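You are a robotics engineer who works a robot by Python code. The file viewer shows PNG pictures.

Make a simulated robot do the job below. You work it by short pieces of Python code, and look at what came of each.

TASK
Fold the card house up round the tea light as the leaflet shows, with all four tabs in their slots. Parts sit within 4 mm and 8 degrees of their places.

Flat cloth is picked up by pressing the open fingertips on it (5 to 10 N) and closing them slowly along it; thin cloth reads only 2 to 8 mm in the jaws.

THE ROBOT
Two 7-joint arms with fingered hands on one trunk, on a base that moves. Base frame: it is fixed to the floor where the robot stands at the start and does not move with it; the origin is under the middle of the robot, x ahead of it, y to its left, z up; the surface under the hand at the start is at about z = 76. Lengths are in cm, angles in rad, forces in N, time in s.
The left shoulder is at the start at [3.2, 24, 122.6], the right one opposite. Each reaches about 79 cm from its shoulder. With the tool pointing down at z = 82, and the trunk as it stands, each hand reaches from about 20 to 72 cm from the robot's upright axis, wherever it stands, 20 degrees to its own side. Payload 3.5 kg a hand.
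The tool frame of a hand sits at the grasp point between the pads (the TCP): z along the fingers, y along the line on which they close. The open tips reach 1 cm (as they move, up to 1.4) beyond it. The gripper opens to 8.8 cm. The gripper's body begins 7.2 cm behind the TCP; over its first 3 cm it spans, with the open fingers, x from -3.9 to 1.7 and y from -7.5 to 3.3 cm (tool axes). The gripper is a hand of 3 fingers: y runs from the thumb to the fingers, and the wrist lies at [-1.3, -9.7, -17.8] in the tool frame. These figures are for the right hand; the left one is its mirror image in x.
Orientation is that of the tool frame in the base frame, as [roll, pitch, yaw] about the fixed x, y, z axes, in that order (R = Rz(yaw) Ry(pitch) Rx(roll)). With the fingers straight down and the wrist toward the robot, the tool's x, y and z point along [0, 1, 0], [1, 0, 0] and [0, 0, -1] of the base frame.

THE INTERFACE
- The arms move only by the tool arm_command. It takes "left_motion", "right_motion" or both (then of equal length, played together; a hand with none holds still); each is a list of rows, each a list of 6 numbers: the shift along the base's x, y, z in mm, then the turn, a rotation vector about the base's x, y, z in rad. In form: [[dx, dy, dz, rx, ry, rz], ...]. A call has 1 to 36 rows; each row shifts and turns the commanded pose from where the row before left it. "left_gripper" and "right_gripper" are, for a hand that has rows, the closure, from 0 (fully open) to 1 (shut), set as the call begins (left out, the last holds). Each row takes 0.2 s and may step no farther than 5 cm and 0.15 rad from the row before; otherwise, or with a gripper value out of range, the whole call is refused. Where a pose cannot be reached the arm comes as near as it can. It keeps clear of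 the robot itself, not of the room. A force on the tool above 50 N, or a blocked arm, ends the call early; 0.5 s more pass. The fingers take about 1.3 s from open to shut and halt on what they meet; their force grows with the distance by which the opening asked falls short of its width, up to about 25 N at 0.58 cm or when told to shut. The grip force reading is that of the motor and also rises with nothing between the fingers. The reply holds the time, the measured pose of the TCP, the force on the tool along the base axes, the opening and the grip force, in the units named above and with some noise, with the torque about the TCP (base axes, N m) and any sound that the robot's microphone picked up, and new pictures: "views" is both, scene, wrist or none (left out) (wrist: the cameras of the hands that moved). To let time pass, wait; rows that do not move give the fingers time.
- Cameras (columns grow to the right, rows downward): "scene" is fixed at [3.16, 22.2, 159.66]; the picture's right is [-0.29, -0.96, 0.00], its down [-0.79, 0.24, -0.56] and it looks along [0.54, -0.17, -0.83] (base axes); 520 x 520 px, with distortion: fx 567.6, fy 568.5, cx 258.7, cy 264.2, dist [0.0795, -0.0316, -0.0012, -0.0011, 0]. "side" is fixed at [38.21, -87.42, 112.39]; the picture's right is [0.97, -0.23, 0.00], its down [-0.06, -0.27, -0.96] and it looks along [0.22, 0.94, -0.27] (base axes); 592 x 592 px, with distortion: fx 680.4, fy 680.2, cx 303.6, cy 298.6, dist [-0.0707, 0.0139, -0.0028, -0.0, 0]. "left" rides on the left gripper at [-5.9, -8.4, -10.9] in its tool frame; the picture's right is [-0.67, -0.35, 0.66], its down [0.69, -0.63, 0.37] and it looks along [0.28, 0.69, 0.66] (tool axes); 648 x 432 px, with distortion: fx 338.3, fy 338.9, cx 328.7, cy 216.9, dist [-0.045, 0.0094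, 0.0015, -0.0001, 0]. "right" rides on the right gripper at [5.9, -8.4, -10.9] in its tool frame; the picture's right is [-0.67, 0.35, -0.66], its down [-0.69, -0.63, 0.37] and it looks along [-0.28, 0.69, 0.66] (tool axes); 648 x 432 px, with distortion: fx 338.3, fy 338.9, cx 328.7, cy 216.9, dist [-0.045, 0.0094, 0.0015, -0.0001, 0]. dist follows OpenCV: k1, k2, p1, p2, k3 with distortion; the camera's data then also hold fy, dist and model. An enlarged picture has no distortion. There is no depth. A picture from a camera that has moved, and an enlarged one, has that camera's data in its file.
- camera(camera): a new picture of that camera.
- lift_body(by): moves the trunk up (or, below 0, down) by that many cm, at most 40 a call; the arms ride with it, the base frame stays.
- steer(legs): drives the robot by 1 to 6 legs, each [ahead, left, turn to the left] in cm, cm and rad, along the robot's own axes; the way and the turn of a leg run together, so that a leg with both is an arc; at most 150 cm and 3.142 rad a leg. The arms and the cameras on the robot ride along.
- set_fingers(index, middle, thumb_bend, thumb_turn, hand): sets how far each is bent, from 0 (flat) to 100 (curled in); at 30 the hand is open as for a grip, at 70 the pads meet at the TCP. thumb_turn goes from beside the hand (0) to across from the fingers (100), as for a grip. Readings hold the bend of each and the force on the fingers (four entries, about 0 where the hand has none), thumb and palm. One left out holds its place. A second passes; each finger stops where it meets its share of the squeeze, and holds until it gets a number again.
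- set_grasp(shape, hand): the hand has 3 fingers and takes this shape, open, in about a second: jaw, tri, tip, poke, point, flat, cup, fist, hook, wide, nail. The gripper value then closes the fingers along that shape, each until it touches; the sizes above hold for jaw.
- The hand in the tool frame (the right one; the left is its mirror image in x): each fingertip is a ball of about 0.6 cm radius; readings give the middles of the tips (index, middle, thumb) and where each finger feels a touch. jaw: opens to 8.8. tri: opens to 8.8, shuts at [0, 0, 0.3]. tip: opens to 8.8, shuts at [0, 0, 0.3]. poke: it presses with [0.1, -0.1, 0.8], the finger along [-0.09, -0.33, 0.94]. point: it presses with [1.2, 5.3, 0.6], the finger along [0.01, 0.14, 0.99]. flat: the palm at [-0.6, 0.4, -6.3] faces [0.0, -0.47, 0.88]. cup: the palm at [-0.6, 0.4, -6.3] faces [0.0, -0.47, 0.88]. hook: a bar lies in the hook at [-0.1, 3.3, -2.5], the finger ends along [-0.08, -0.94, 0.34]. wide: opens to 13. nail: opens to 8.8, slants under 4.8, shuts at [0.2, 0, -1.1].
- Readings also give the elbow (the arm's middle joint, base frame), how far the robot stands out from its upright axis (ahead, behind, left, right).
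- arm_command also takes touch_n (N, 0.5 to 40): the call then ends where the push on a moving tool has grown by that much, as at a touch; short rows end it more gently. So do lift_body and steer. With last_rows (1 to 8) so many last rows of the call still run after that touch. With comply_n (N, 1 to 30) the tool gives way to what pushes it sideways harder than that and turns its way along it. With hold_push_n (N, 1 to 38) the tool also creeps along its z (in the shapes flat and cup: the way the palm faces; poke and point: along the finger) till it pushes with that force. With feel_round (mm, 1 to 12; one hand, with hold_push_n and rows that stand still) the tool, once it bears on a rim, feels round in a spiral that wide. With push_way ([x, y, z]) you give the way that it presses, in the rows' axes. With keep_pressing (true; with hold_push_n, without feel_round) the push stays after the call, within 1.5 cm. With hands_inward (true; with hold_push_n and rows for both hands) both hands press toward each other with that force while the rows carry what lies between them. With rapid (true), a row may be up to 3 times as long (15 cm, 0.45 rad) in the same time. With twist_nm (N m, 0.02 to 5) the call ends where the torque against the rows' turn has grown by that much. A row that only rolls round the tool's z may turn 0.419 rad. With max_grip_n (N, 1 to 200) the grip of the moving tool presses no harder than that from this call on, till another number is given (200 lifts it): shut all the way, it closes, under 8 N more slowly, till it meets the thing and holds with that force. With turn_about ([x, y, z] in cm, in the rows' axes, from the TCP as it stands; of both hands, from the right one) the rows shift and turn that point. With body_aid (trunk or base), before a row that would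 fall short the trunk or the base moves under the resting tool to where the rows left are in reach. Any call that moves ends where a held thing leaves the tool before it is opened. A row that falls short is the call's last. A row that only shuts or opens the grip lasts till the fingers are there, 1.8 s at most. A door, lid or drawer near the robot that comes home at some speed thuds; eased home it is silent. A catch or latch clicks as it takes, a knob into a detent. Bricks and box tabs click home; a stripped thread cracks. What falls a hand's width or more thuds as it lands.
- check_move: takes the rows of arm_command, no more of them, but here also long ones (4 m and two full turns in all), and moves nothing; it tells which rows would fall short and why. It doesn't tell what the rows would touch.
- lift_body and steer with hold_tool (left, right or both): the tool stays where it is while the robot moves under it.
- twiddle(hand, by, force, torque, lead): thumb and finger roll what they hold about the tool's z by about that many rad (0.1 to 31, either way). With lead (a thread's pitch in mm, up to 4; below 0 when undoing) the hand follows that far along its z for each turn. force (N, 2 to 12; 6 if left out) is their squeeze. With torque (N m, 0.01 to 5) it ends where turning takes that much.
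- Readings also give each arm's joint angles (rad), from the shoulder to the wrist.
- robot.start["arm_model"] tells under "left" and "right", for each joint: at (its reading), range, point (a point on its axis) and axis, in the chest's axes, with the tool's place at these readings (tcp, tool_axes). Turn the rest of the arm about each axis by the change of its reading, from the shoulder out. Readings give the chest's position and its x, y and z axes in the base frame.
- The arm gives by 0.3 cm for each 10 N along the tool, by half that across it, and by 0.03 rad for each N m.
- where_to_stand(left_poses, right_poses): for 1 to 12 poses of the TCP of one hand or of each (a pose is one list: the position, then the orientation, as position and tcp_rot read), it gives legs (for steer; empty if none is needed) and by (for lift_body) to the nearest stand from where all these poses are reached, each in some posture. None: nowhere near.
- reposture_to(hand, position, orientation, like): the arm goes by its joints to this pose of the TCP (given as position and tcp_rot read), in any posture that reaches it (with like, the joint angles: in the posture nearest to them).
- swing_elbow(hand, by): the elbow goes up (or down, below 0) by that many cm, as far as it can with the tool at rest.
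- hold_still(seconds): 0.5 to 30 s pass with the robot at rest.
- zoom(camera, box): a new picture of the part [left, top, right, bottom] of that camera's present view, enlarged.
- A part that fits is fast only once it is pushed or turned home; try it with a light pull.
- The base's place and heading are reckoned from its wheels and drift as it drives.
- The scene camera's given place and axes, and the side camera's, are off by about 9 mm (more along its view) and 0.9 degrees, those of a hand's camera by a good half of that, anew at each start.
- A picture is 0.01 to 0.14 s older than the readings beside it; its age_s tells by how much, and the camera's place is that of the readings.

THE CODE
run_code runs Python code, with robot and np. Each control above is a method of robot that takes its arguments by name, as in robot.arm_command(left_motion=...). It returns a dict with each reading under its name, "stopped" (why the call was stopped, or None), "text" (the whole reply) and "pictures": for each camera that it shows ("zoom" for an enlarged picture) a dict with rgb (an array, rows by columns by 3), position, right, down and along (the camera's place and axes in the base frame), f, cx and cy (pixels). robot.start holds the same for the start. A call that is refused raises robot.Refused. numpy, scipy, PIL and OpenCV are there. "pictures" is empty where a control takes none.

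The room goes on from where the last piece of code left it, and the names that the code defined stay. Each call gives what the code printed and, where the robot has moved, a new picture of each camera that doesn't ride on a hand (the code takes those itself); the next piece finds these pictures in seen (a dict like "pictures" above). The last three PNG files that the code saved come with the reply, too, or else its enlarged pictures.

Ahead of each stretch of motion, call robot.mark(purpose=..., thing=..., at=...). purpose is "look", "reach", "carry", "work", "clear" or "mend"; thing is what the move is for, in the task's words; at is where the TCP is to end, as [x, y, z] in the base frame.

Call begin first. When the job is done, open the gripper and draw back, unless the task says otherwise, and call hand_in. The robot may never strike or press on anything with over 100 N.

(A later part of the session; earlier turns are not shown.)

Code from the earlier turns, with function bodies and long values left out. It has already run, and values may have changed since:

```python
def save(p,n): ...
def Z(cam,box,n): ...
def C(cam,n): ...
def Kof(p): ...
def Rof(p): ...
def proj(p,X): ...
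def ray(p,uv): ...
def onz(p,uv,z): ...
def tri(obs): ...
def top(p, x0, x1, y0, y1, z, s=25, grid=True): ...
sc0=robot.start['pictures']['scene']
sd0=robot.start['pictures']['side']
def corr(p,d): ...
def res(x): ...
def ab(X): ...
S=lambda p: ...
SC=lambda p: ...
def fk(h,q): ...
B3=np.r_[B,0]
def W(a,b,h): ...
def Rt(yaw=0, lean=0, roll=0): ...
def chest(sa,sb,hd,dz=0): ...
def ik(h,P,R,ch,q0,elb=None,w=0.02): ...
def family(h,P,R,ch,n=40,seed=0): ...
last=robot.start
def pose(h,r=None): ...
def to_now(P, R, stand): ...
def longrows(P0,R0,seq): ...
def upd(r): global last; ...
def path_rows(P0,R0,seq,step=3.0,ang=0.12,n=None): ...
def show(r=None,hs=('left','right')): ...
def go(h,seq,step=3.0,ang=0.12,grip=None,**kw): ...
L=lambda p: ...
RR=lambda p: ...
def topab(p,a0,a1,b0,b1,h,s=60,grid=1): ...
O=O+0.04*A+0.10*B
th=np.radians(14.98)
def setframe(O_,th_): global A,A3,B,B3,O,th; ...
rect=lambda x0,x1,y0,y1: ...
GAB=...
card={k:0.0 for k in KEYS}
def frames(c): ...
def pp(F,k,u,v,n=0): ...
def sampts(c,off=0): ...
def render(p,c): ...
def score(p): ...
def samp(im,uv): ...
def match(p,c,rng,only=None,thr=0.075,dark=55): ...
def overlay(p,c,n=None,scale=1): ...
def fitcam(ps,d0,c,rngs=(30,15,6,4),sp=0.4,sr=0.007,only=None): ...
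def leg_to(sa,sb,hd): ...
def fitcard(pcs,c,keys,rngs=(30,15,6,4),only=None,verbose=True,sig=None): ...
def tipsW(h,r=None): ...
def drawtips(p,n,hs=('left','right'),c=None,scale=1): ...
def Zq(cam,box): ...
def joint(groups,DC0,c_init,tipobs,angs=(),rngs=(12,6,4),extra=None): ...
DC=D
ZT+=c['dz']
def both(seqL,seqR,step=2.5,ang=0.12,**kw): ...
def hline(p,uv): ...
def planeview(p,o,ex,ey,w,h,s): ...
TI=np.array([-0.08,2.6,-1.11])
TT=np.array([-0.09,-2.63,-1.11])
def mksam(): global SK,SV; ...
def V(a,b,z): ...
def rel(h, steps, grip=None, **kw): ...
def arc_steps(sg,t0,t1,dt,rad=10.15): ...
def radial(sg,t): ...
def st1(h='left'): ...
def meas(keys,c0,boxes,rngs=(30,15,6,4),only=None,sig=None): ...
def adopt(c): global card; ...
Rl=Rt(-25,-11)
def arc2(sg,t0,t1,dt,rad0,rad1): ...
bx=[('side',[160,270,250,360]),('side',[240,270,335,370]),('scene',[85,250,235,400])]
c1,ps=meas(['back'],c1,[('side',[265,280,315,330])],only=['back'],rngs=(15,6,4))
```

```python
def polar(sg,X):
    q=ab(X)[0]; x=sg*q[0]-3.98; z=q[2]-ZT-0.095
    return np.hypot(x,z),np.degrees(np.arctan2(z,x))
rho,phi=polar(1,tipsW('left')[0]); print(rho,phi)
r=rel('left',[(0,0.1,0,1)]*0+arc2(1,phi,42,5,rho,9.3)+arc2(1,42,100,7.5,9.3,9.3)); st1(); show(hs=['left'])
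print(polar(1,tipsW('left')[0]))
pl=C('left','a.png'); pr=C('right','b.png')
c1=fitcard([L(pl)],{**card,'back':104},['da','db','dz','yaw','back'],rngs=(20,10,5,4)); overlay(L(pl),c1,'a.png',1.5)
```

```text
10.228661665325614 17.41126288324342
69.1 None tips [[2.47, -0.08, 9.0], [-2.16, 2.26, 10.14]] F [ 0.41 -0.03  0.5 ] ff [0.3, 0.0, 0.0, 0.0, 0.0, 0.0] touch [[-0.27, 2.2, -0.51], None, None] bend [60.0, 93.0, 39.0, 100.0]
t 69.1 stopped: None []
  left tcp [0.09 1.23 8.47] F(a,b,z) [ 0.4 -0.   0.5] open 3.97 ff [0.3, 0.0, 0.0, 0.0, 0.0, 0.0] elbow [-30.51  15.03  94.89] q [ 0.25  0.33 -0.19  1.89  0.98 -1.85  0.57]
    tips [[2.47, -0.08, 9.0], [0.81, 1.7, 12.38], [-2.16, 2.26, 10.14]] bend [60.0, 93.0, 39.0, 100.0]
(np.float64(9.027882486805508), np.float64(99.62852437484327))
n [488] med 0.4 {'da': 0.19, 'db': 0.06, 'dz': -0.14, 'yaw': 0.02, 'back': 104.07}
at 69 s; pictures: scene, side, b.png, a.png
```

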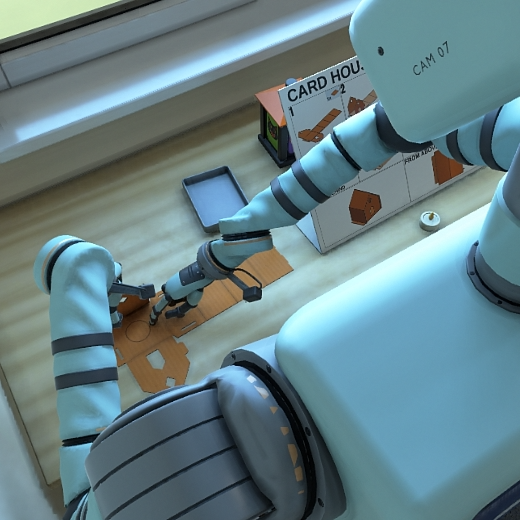

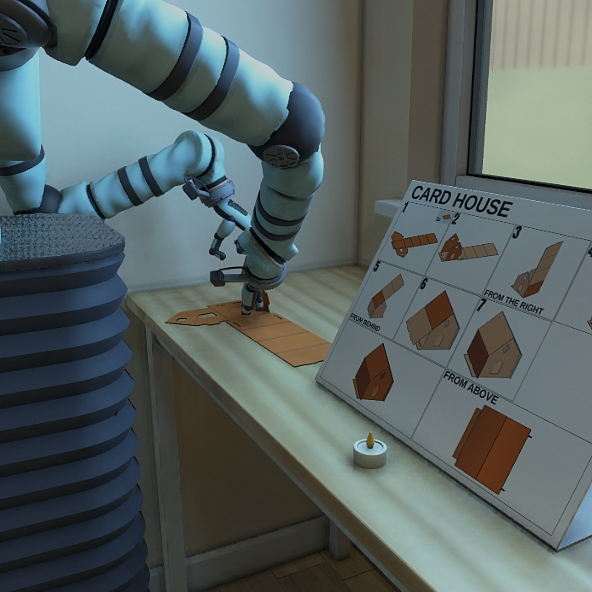

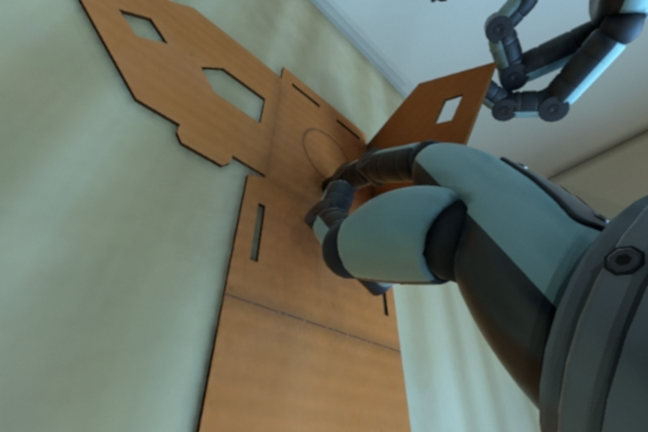

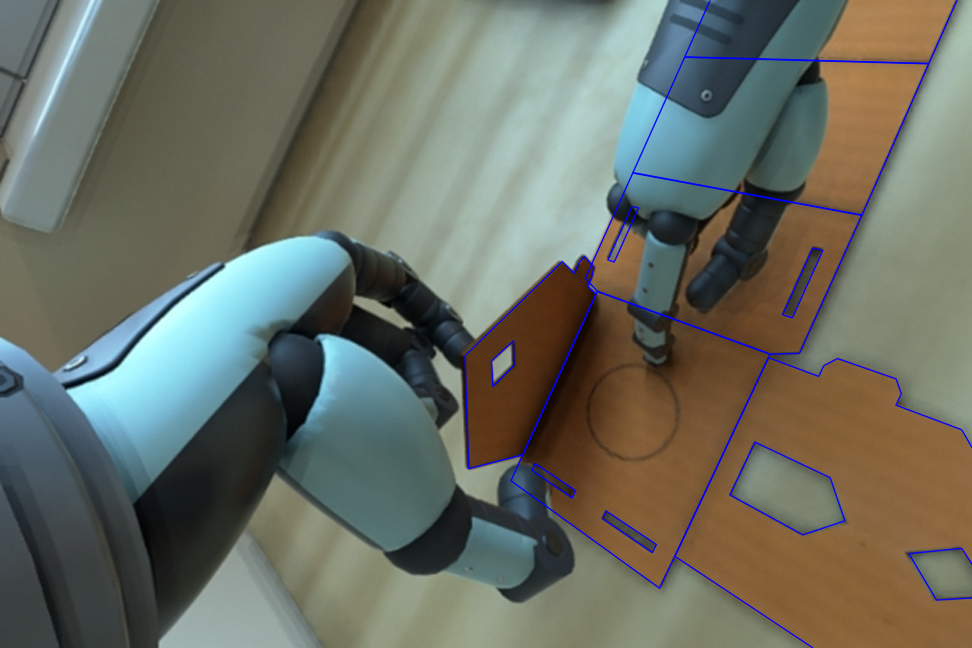

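```python
def gab_meas(c0,keys,box=None,cam='left',rngs=(20,10,5,4),n=None):
    p=corr(Zq(cam,box) if box else robot.camera(camera=cam)['pictures'][cam],DC[cam])
    c=fitcard([p],c0,['da','db','dz','yaw','tilta','tiltb']+keys,rngs=rngs,sig={'tilta':0.2,'tiltb':0.2})
    if n: overlay(p,c,n,1.5)
    return c
r=rel('left',arc2(1,100,75,6.5,9.05,9.05)); st1(); print(polar(1,tipsW('left')[0]))
c1=gab_meas({**card,'back':84},['back'],rngs=(25,12,5,4),n='a.png'); pr=C('right','b.png')
```

```text
70.4 None tips [[6.34, -0.31, 8.7], [1.77, 1.92, 9.85]] F [-0.35 -0.1   0.  ] ff [0.2, 0.0, 0.0, 0.0, 0.1, 0.1] touch None bend [60.0, 93.0, 39.0, 100.0]
(np.float64(8.918617536791379), np.float64(74.65592256669451))
n [470] med 0.35 {'da': 0.14, 'db': -0.1, 'dz': -0.15, 'yaw': -0.16, 'tilta': -0.29, 'tiltb': 0.33, 'back': 79.22}
at 70 s; pictures: scene, side, a.png, b.png
```

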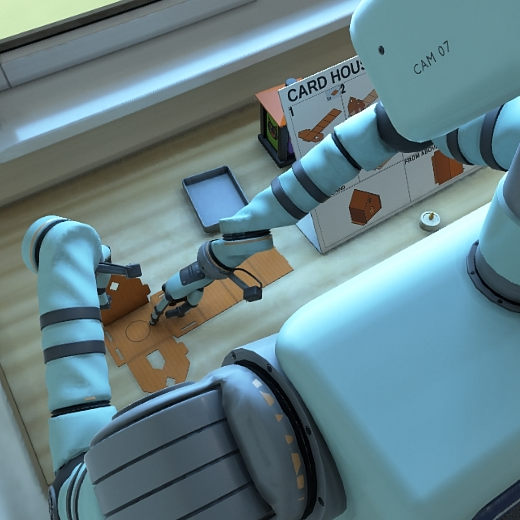

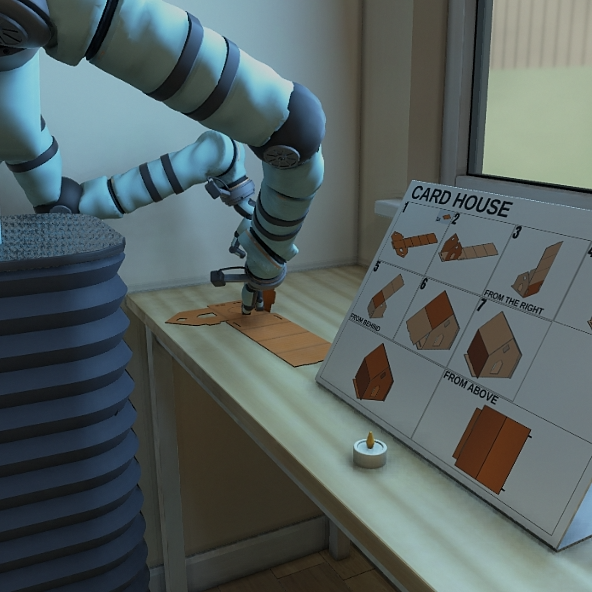

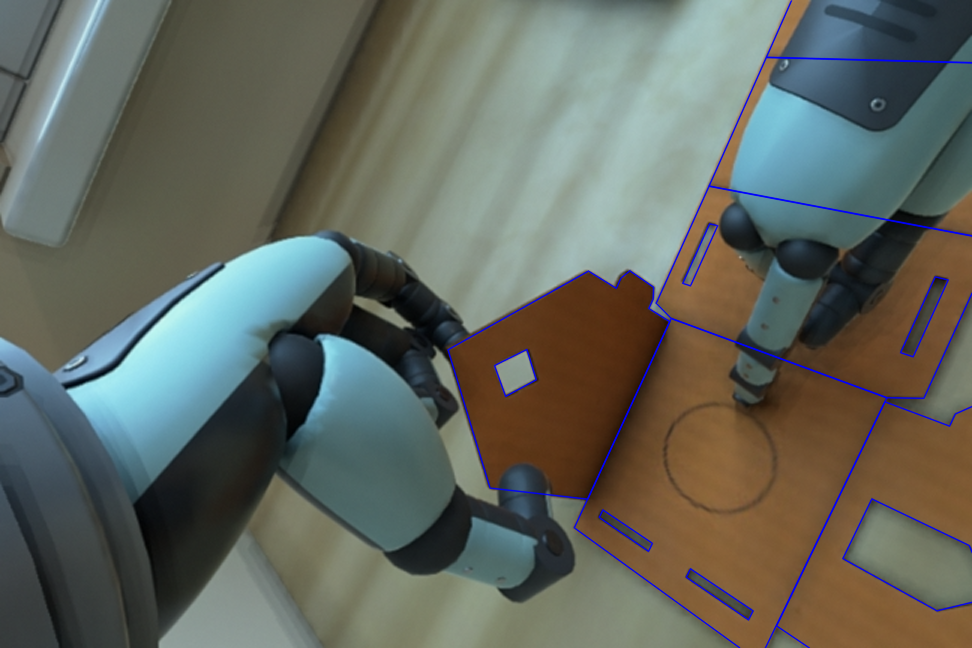

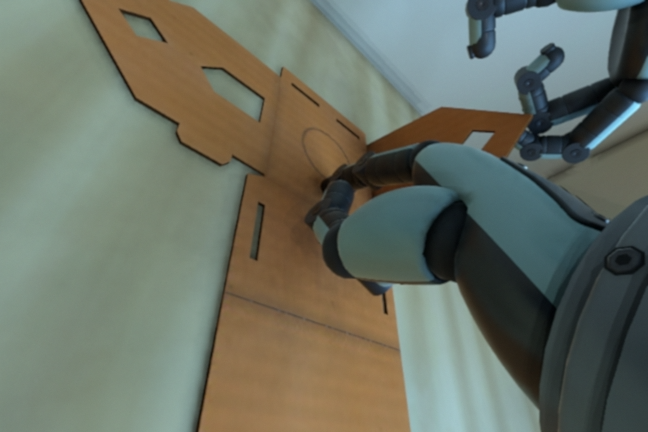

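```python
r=rel('left',arc2(1,75,57,6,9.0,9.1)); st1(); print(polar(1,tipsW('left')[0]))
c1=gab_meas({**c1,'back':68},['back'],rngs=(30,15,5,4),n='a.png'); pr=C('right','b.png')
```

```text
71.5 None tips [[8.98, -0.07, 7.78], [4.44, 2.08, 8.97]] F [-0.28 -0.54 -0.4 ] ff [0.0, 0.0, 0.0, 0.0, 0.1, 0.0] touch None bend [60.0, 93.0, 39.0, 100.0]
(np.float64(9.164782608169613), np.float64(56.93660308339658))
n [333] med 0.46 {'da': 0.13, 'db': -0.06, 'dz': -0.23, 'yaw': -0.17, 'tilta': -0.17, 'tiltb': 0.28, 'back': 69.34}
at 71 s; pictures: scene, side, a.png, b.png
```

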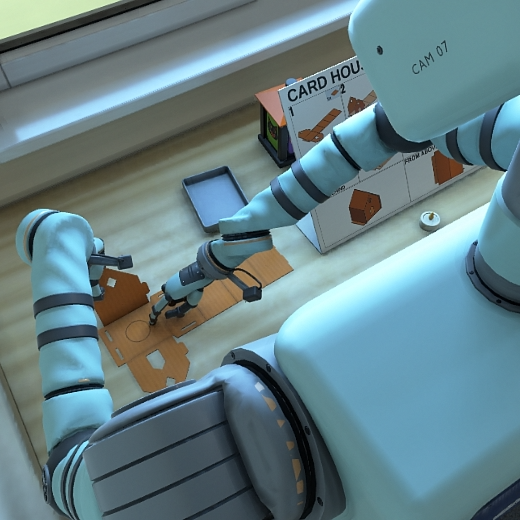

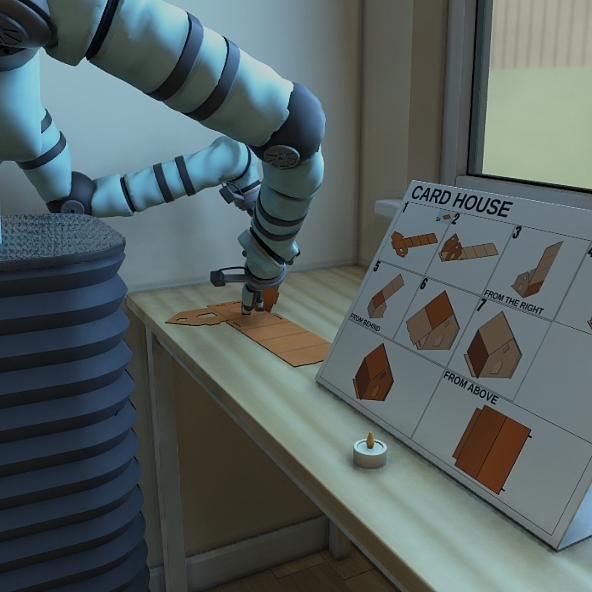

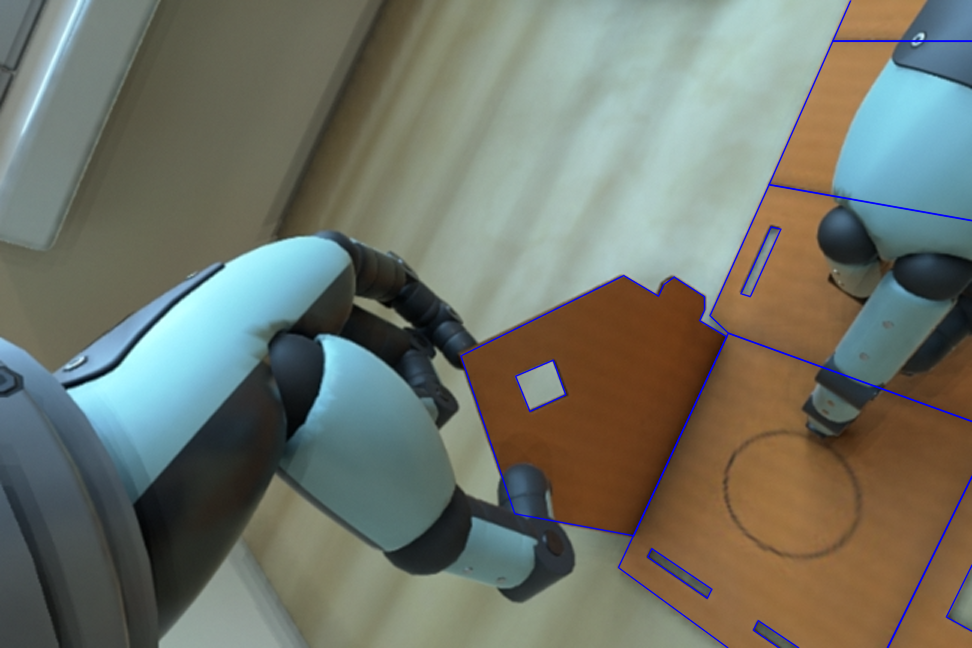

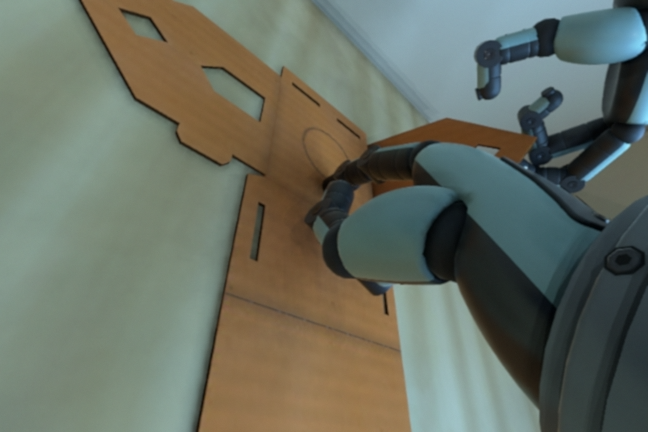

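```python
card['back']=69.3
X,e=tri([(S(sd0),(0,0)),(S(sd0),(1,1))]) if False else (None,None)
for z in (90,93,96):
    print(z,np.round(onz(SC(sc0),[(325,518),(328,497),(350,478),(400,453),(500,431),(519,436)],z)[:,:2]-[-0.33,0.48],1).tolist())
sdn=robot.camera(camera='side')['pictures']['side']
x,y,hd=last['robot x, y, heading']
for z in (90,93,96):
    q=onz(S(sdn),[(126,238),(118,247),(100,253),(95,216),(45,212),(20,268)],z); print(z,np.round(ab(q)[:,:2]-ab(np.array([x,y,0]))[0,:2],1).tolist())
print(ab(np.array([x,y,0])))
print('table edge',ab(onz(S(sdn),[(135,305),(200,370),(300,470)],ZT)))
for nm,Rx,tip,X in [('front thumb',Rt(-25,6),TT,W(-14.6,0,0.7)),('front thumb -40',Rt(-40,6),TT,W(-14.6,0,0.7))]:
    P=X-Rx@tip; print(nm,'cam',ab(P+Rx@np.array([-5.9,-8.4,-10.9])),'wrist',ab(P+Rx@np.array([1.3,-9.7,-17.8])))
    print(robot.check_move(left_motion=longrows(*pose('left'),[(P+V(4,0,12),Rx),(P,Rx)]))['text'])
    q,e,pts=ik('left',P,Rx,(np.array(last['chest axes']).T,np.array(last['chest position'])),np.array(last['left_joint angles'])); print(np.round(q,2),ab(pts[3]))
```

```text
90 [[15.3, 11.9], [17.3, 10.8], [18.5, 7.5], [19.4, 0.6], [18.4, -12.1], [17.2, -14.0]]
93 [[14.8, 12.3], [16.7, 11.2], [17.9, 8.1], [18.8, 1.6], [17.8, -10.7], [16.7, -12.4]]
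96 [[14.3, 12.7], [16.1, 11.7], [17.2, 8.7], [18.1, 2.5], [17.2, -9.2], [16.1, -10.9]]
90 [[25.4, 24.2], [22.1, 17.5], [18.4, 14.5], [26.6, 50.5], [18.6, 61.4], [5.8, 10.4]]
93 [[21.2, 9.2], [18.4, 3.4], [15.1, 0.8], [22.3, 32.0], [15.3, 41.6], [4.2, -2.8]]
96 [[17.0, -5.8], [14.6, -10.7], [11.8, -13.0], [17.9, 13.6], [12.0, 21.7], [2.5, -16.0]]
[[-43.4  -17.09   0.  ]]
table edge [[-15.46  13.18  75.89]
 [-17.07 -22.86  75.89]
 [-18.54 -53.77  75.89]]
front thumb cam [[-23.18  -2.41  85.73]] wrist [[-21.97   4.97  92.45]]
every row is in reach
left fingertips at the last pose, as now bent (base frame): [[44.7, 25.0, 77.0], [41.8, 26.2, 79.6], [39.6, 25.6, 76.5]]
[-0.31  0.34 -0.35  2.05  0.46 -0.97  0.23] [[-48.32  16.09  94.97]]
front thumb -40 cam [[-23.51  -0.1   85.73]] wrist [[-20.43   6.71  92.45]]
every row is in reach
left fingertips at the last pose, as now bent (base frame): [[44.4, 23.7, 77.0], [41.8, 25.6, 79.6], [39.6, 25.7, 76.5]]
[-0.25  0.44 -0.37  2.02  0.75 -0.97 -0.05] [[-46.2   19.    95.56]]
at 71 s; pictures: scene, side
```

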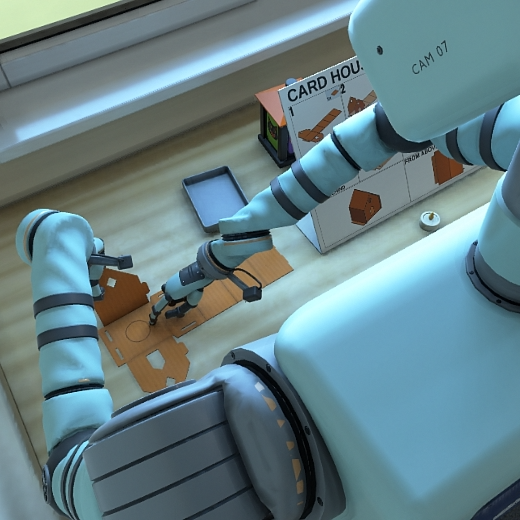

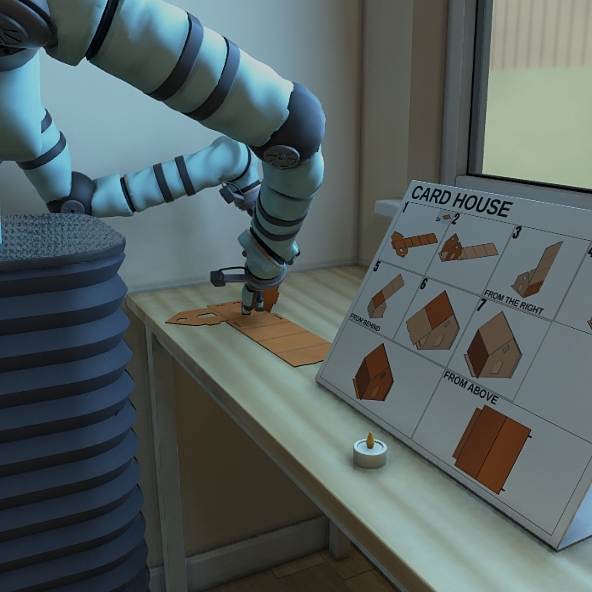

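```python
Ot,tht=np.array([53.9,29.6])+0,np.radians(14.8)
def elbL(r=None):
    e=np.array((r or last)['left_elbow'])[:2]-Ot; return round(float(e@[-np.sin(tht),np.cos(tht)]),1)
Rf=Rt(-27,6)
robot.mark(purpose='reach',thing='front gable',at=[float(v) for v in W(-15.1,0.15,1.5)-Rf@TT])
P,R=pose('left')
r=go('left',[(P+V(0.3,0,3.6),R),(P+V(-4,0,4.4),Rt(-25,-7)),(W(-9,0.5,8)-Rt(-26,2)@TT,Rt(-26,2))],step=2.5); show(hs=['left']); print(elbL(),r['stands out'])
if elbL()<15.3:
    r=go('left',[(W(-13.8,0.2,4)-Rf@TT,Rf),(W(-15.1,0.15,1.6)-Rf@TT,Rf,1.4)],step=2.2); show(hs=['left']); print(elbL(),r['stands out'])
pl=C('left','b.png'); cL=fitcard([L(pl)],card,['da','db','dz','yaw'],rngs=(15,8,4),only=['front','floor']); drawtips(L(pl),'a.png',('left',),cL,1.5)
z=Z('side',[145,290,205,350],'c.png')
```

```text
t 73.8 stopped: None []
  left tcp [-6.56 -0.5   6.99] F(a,b,z) [-0.7  0.  -0.4] open 3.98 ff [0.1, 0.0, 0.0, 0.0, 0.1, 0.0] elbow [-41.06  15.66  93.5 ] q [-0.09  0.32 -0.24  2.15  0.73 -1.45  0.38]
    tips [[-4.39, -1.65, 8.01], [-6.64, 0.37, 10.89], [-9.03, 0.62, 8.0]] bend [60.0, 93.0, 39.0, 100.0]
14.2 [45.3, 26.4, 39.2, 30.3]
t 75.2 stopped: None []
  left tcp [-12.49  -1.11   0.9 ] F(a,b,z) [-0.   0.9  0.1] open 3.98 ff [0.1, 0.1, 0.0, 0.0, 0.0, 0.1] elbow [-48.68  15.89  95.37] q [-0.33  0.34 -0.34  2.1   0.51 -1.01  0.19]
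    tips [[-10.4, -2.27, 2.07], [-12.79, -0.14, 4.77], [-14.99, 0.07, 1.73]] bend [60.0, 93.0, 39.0, 100.0]
14.1 [45.2, 26.4, 39.3, 30.4]
n [74] med 0.36 {'da': 0.11, 'db': -0.16, 'dz': 0.22, 'yaw': -0.3}
at 75 s; pictures: scene, side, b.png, a.png, c.png
```

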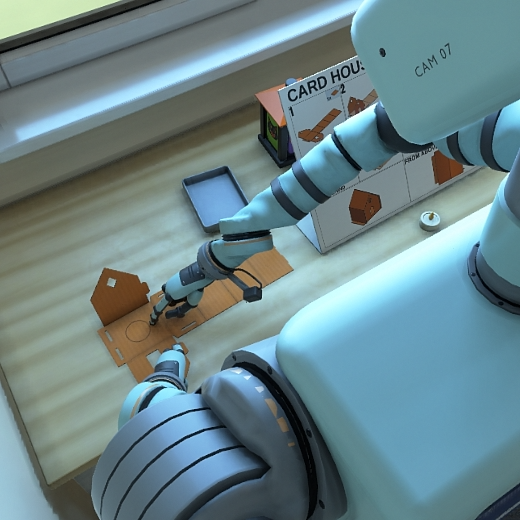

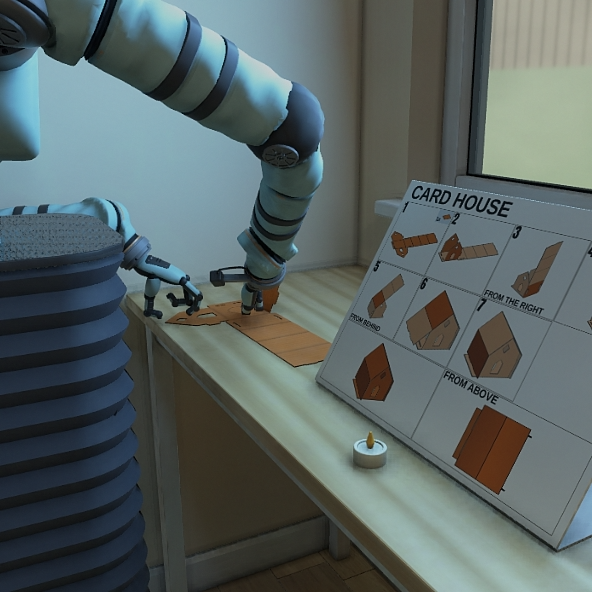

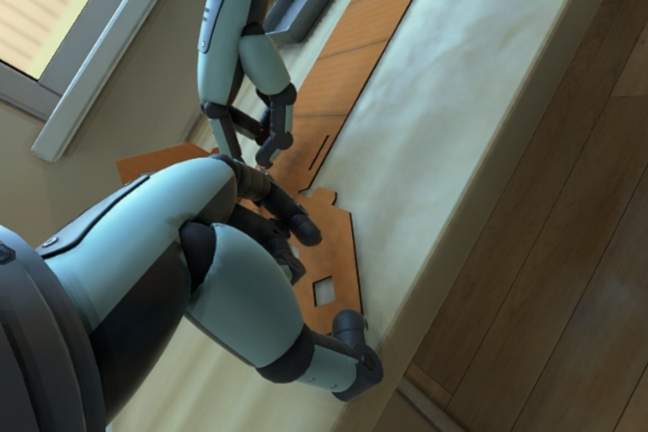

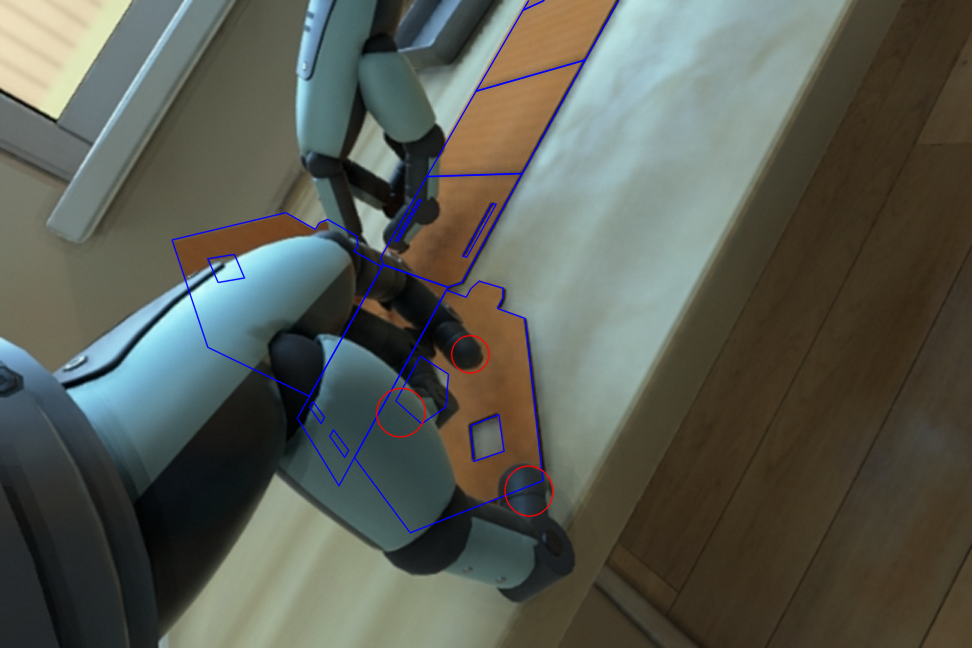

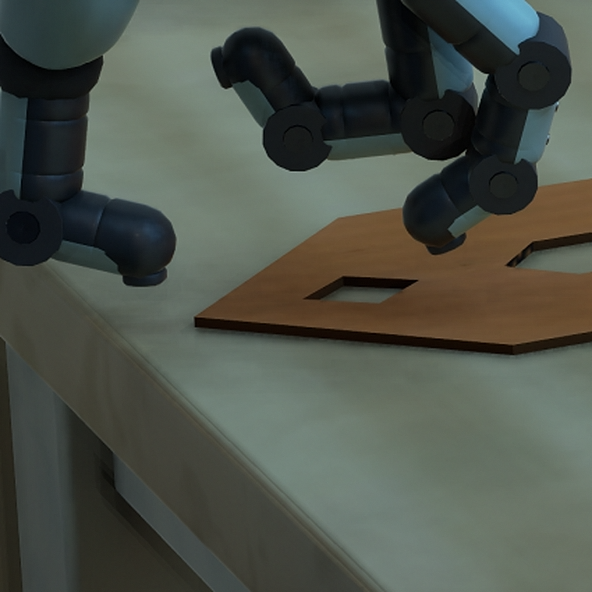

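```python
robot.mark(purpose='work',thing='fold the front gable up',at=[float(v) for v in W(-12.3,0,6.5)-Rf@TT])
r=rel('left',[(-0.1,0,-0.5,1),(0,0,-1.0,7)],touch_n=3); st1()
r=rel('left',[(1.2,0,0,10)],touch_n=4); st1()
z=Z('side',[150,300,190,340],'a.png')
print(r['left_fingertips'])
```

```text
77.0 stopped in row 6 (left hand): the force on the tool changed by as much as was asked; the commanded pose now lies on the row's line, as far along as the tool got tips [[-10.56, -2.32, 1.04], [-15.19, -0.04, 0.8]] F [-0.62 -0.64  0.7 ] ff [0.0, 0.0, 0.0, 0.0, 1.3, 0.0] touch [None, None, [-0.02, -2.64, -0.51]] bend [60.0, 93.0, 39.0, 100.0]
79.3 stopped in row 9 (left hand): the force on the tool changed by as much as was asked; the commanded pose now lies on the row's line, as far along as the tool got tips [[-9.98, -2.36, 1.09], [-14.55, 0.06, 0.75]] F [-2.81 -0.26  0.8 ] ff [0.0, 0.1, 0.0, 0.0, 2.9, 0.0] touch [None, None, [-0.13, -2.27, -0.63]] bend [60.0, 93.0, 38.0, 100.0]
[[-0.09, 2.49, -0.92], [0.74, -0.31, -3.92], [0.0, -2.69, -1.11]]
at 79 s; pictures: scene, side, a.png
```

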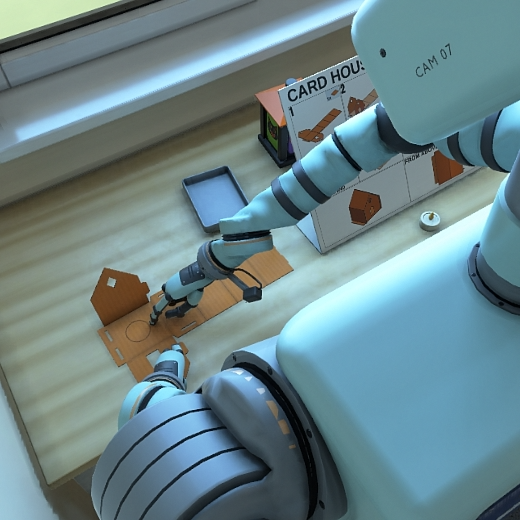

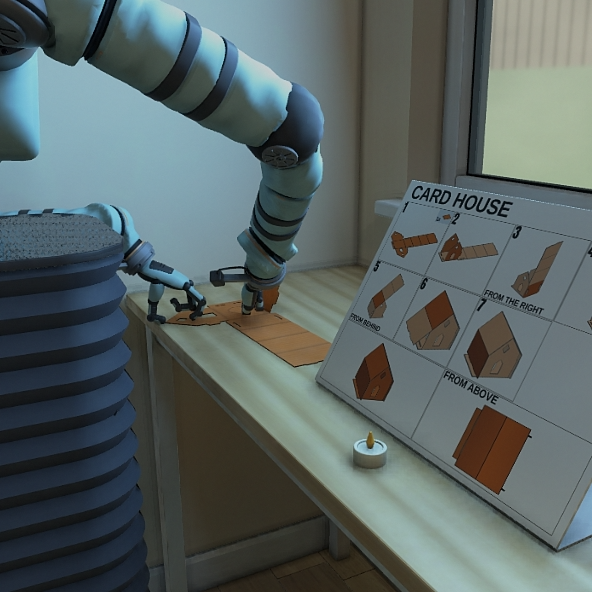

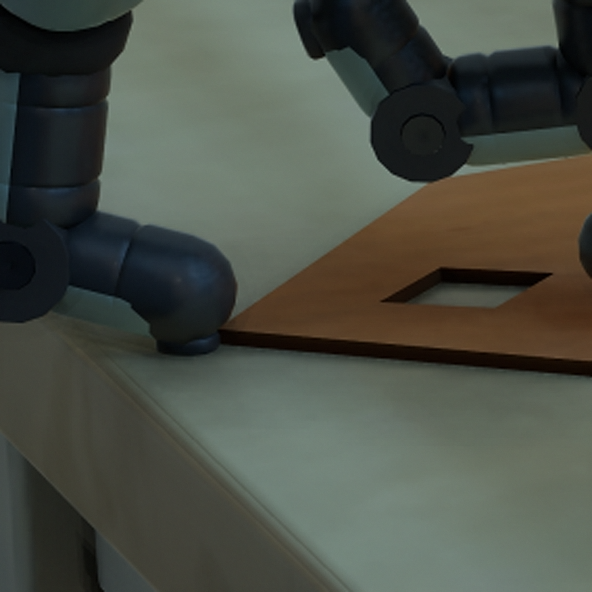

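```python
r=rel('left',[(0.17,0,0,1)]); st1()
P,R=pose('left'); hp=W(-3.98,0,0.095)
rows=[[0,0,0]+[float(v) for v in B3*np.radians(d)] for d in (1.5,2.5,3,3,4,4,4,4,4,4,3)]
r=upd(robot.arm_command(left_motion=rows,turn_about=[float(v) for v in hp-P])); st1(); show(); print(elbL())
c1,ps=meas(['front'],{**card,'front':36},[('side',[160,255,250,345])],only=['front'],rngs=(40,20,8,4)); overlay(ps[0],c1,'a.png',1.5)
```

```text
80.0 None tips [[-9.92, -2.27, 1.07], [-14.49, 0.16, 0.73]] F [-5.86  2.7   1.3 ] ff [0.1, 0.1, 0.1, 0.0, 6.5, 0.1] touch [None, None, [-0.25, -2.26, -0.6]] bend [60.0, 93.0, 39.0, 100.0]
82.7 None tips [[-7.81, -2.31, 4.5], [-11.57, 0.13, 7.09]] F [ 0.46 -1.19  0.2 ] ff [0.1, 0.0, 0.0, 0.1, 0.0, 0.0] touch None bend [60.0, 93.0, 39.0, 100.0]
t 82.7 stopped: None []
  left tcp [-10.18  -1.13   4.83] F(a,b,z) [ 0.5 -1.2  0.2] open 3.91 ff [0.1, 0.0, 0.0, 0.1, 0.0, 0.0] elbow [-33.67  15.8   94.15] q [ 0.13  0.35 -0.24  1.9   1.34 -2.08  0.82]
    tips [[-7.81, -2.31, 4.5], [-8.07, -0.17, 8.09], [-11.57, 0.13, 7.09]] bend [60.0, 93.0, 39.0, 100.0]
  right tcp [-0.96 -8.17 -0.  ] F(a,b,z) [-0.2 -0.6 11.9] open 8.05 ff [12.2, 0.0, 0.0, 0.0, 0.1, 0.0] elbow [-13.23 -40.64 110.66] q [ 1.23  0.22 -1.85  1.18 -2.35  0.19 -2.6 ]
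    tips [[-0.04, -2.94, 0.72], [-0.67, -9.63, 4.76], [-1.4, -5.47, 2.49]] bend [29.0, 100.0, 100.0, 88.0]
14.7
n [5] med 0.73 {'front': 30.99}
at 83 s; pictures: scene, side, a.png
```

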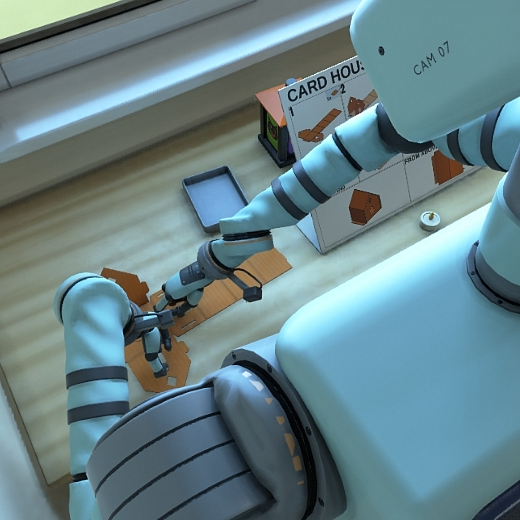

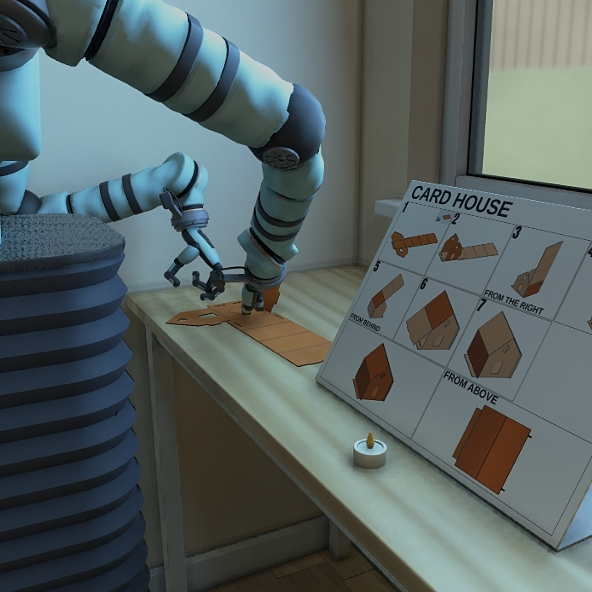

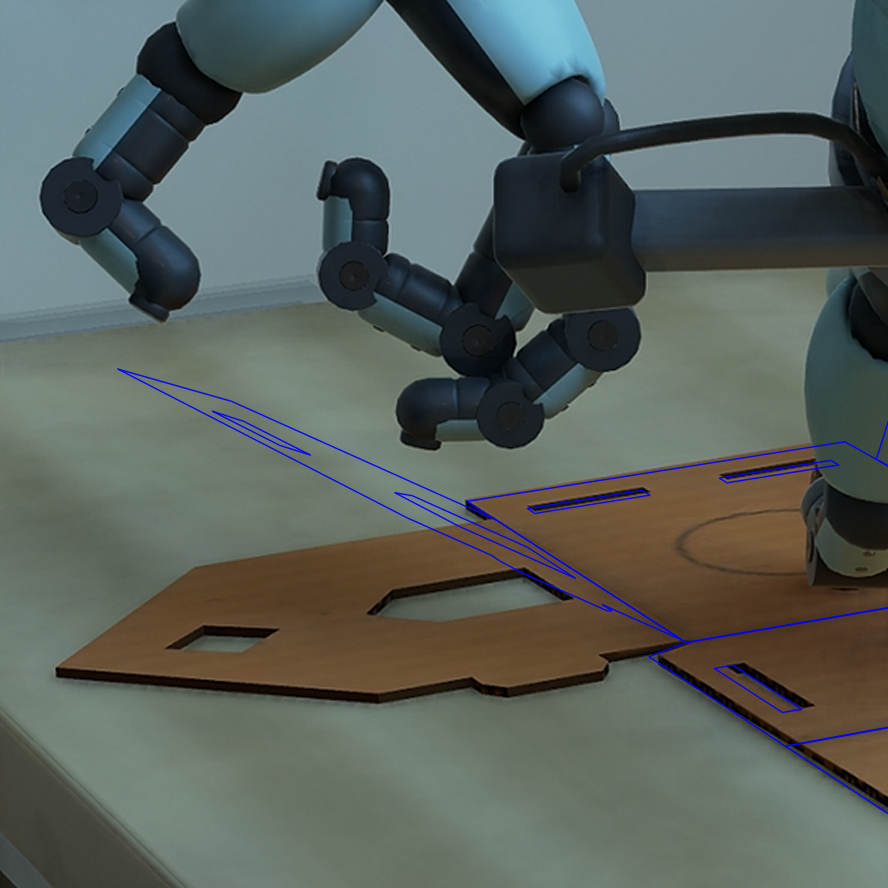

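```python
bx=[('side',[160,270,250,360]),('side',[240,270,335,370]),('scene',[85,250,235,400])]
c1,ps=meas(['da','db','yaw','back','front'],card,bx,rngs=(20,10,5,4))
c2,ps=meas(['front'],c1,[('side',[160,295,220,345])],only=['front'],rngs=(10,5,4)); overlay(ps[0],c2,'a.png',1.5)
print(O,np.degrees(th))
```

```text
n [188, 191, 327] med 0.47 {'da': 0.05, 'db': -0.11, 'yaw': 0.97, 'back': 67.94, 'front': -0.04}
n [118] med 0.78 {'front': -0.11}
[53.54842341 30.07497639] 17.579516601520208
at 83 s; pictures: a.png
```

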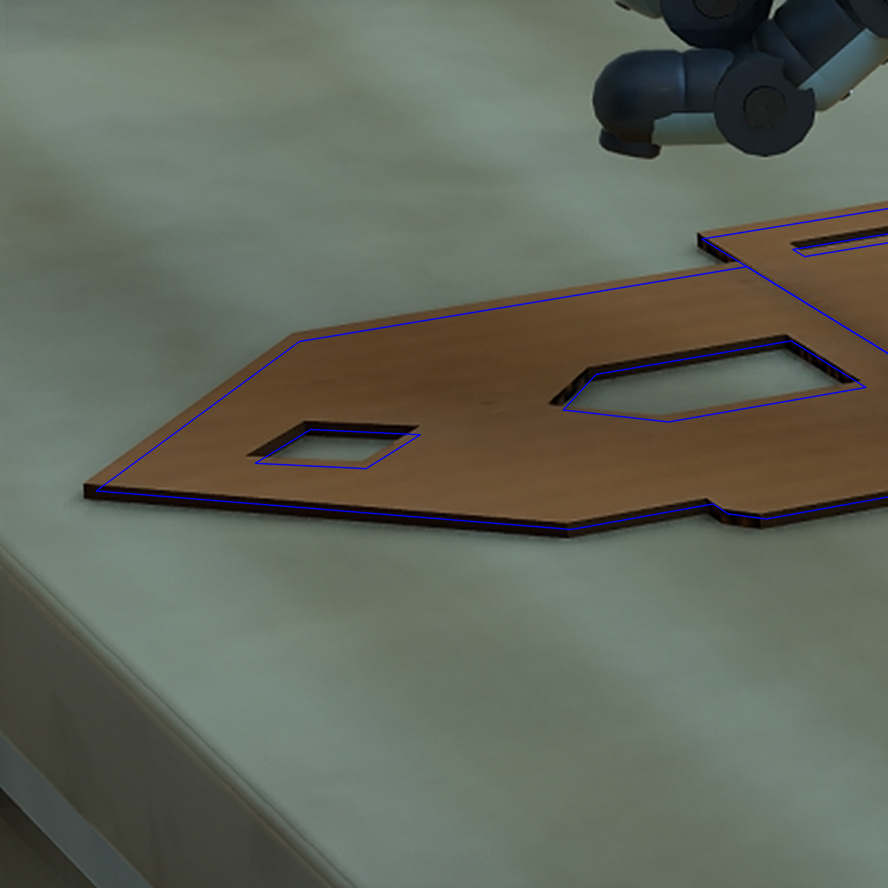

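```python
adopt({**c1,'front':0.0,'back':68.8}); GAB[2]=(10.22,0); mksam()
robot.mark(purpose='mend',thing='hold the card house floor more firmly',at=[float(v) for v in pose('right')[0]])
r=upd(robot.arm_command(right_motion=[[0]*6]*5,hold_push_n=22,keep_pressing=True,push_way=[0,0,-1])); show(r,['right'])
Rf=Rt(-25,6)
robot.mark(purpose='mend',thing='catch the front gable peak again',at=[float(v) for v in W(-14.55,0.15,0.75)-Rf@TT])
r=go('left',[(W(-14.3,0.15,4.2)-Rt(-26,-8)@TT,Rt(-26,-8)),(W(-15.15,0.15,1.5)-Rf@TT,Rf)],step=1.5); st1(); print(elbL())
pl=C('left','b.png'); cL=fitcard([L(pl)],card,['da','db','dz','yaw'],rngs=(15,8,4),only=['front','floor']); drawtips(L(pl),'a.png',('left',),cL,1.5)
print(ab(pp(frames(cL),'front',np.array([10.22]),np.array([0.]),np.array([0.]))))
z=Z('side',[145,295,195,345],'c.png')
```

```text
t 84.2 stopped: None []
  right tcp [-1.21 -8.18 -0.21] F(a,b,z) [-1.2 -5.3 21.4] open 0.01 ff [21.3, 0.0, 0.1, 0.0, 0.1, 0.0] elbow [-13.77 -40.49 110.  ] q [ 1.22  0.22 -1.85  1.16 -2.34  0.16 -2.6 ]
    tips [[-0.2, -2.79, 0.74], [-0.95, -9.73, 4.53], [-1.63, -5.52, 2.32]] bend [28.0, 100.0, 100.0, 88.0]
86.8 None tips [[-10.28, -2.02, 1.67], [-14.92, 0.24, 1.45]] F [-0.76 -0.06 -0.3 ] ff [0.0, 0.1, 0.1, 0.0, 0.0, 0.1] touch None bend [60.0, 93.0, 39.0, 100.0]
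15.8
n [81] med 0.32 {'da': 0.33, 'db': 0.07, 'dz': -0.06, 'yaw': -0.2}
[[-13.87   0.12  75.93]]
at 87 s; pictures: scene, side, b.png, a.png, c.png
```

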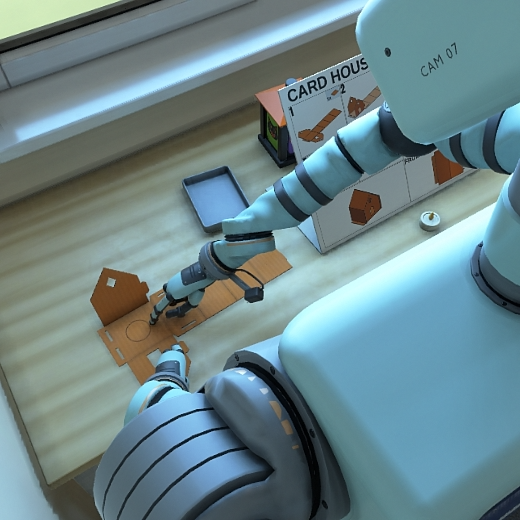

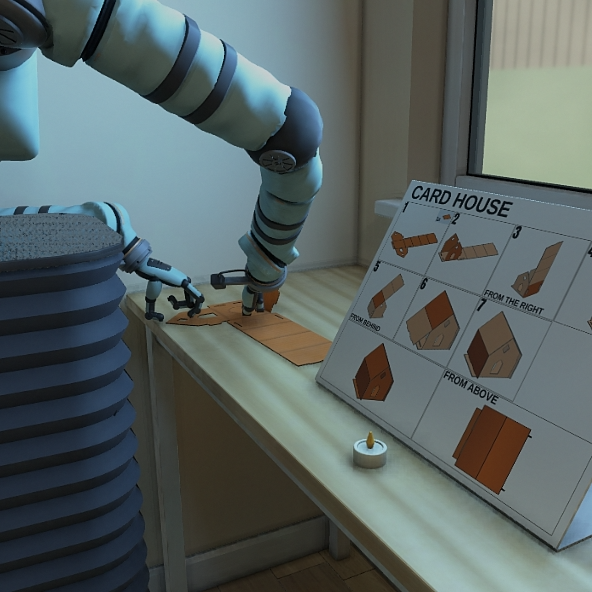

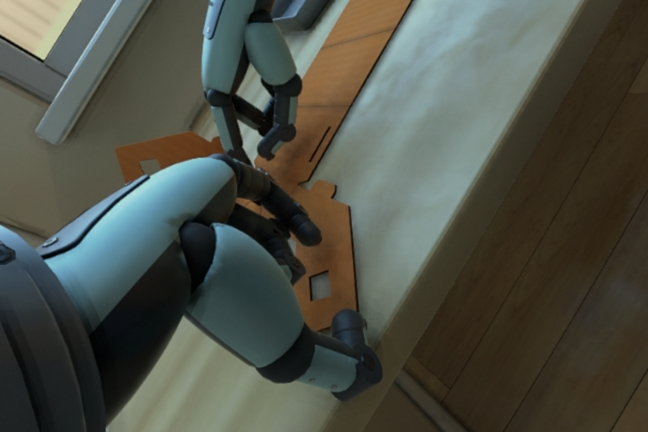

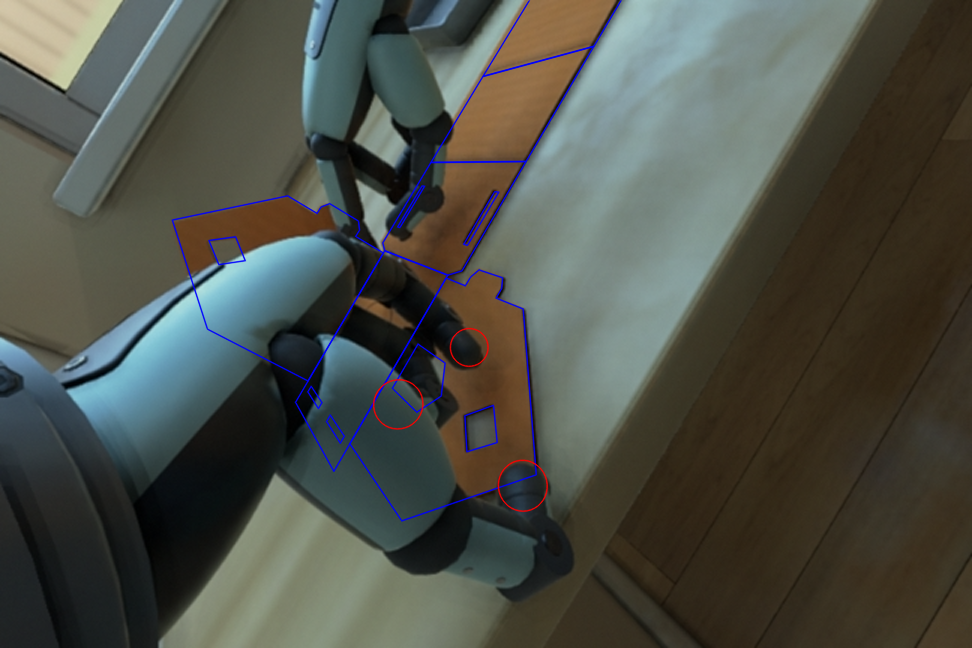

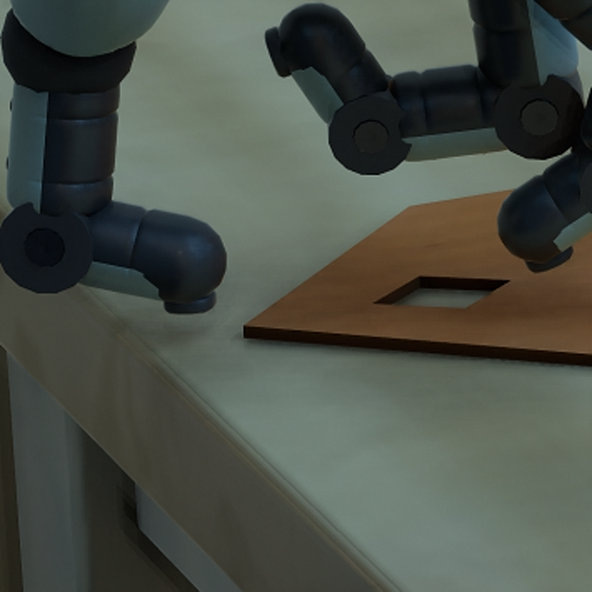

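```python
robot.mark(purpose='work',thing='fold the front gable up',at=[float(v) for v in W(-12.3,0,6.5)-Rf@TT])
r=rel('left',[(0,0,-0.3,1),(0,0,-0.9,6)],touch_n=3); st1()
r=rel('left',[(1.3,0.05,0,10)],touch_n=6); st1()
z=Z('side',[150,300,190,340],'a.png')
P,R=pose('left'); hp=W(-3.98,0,0.095)
rows=[[float(v) for v in V(0.1,0,0)*10]+[float(v) for v in B3*np.radians(1.0)]]+[[0,0,0]+[float(v) for v in B3*np.radians(d)] for d in (2.5,3,3.5)]
r=upd(robot.arm_command(left_motion=rows,turn_about=[float(v) for v in hp-P])); st1(); print(elbL())
z=Z('side',[150,290,190,330],'b.png')
```

```text
88.5 stopped in row 6 (left hand): the force on the tool changed by as much as was asked; the commanded pose now lies on the row's line, as far along as the tool got tips [[-10.42, -1.85, 1.08], [-15.07, 0.4, 0.86]] F [-0.89 -0.12  0.2 ] ff [0.0, 0.1, 0.1, 0.0, 0.2, 0.0] touch None bend [60.0, 93.0, 39.0, 100.0]
90.7 stopped in row 9 (left hand): the force on the tool changed by as much as was asked; the commanded pose now lies on the row's line, as far along as the tool got tips [[-9.73, -1.83, 1.02], [-14.4, 0.48, 0.7]] F [-4.55  1.84  2.5 ] ff [0.0, 0.1, 0.0, 0.0, 5.9, 0.0] touch [None, None, [-0.18, -2.45, -0.44]] bend [60.0, 93.0, 38.0, 100.0]
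92.0 None tips [[-9.46, -1.91, 2.0], [-14.12, 0.42, 2.47]] F [-5.12  2.03  0.  ] ff [0.0, 0.0, 0.1, 0.0, 5.5, 0.1] touch [None, None, [-0.49, -2.44, -0.48]] bend [60.0, 93.0, 39.0, 100.0]
16.2
at 92 s; pictures: scene, side, a.png, b.png
```

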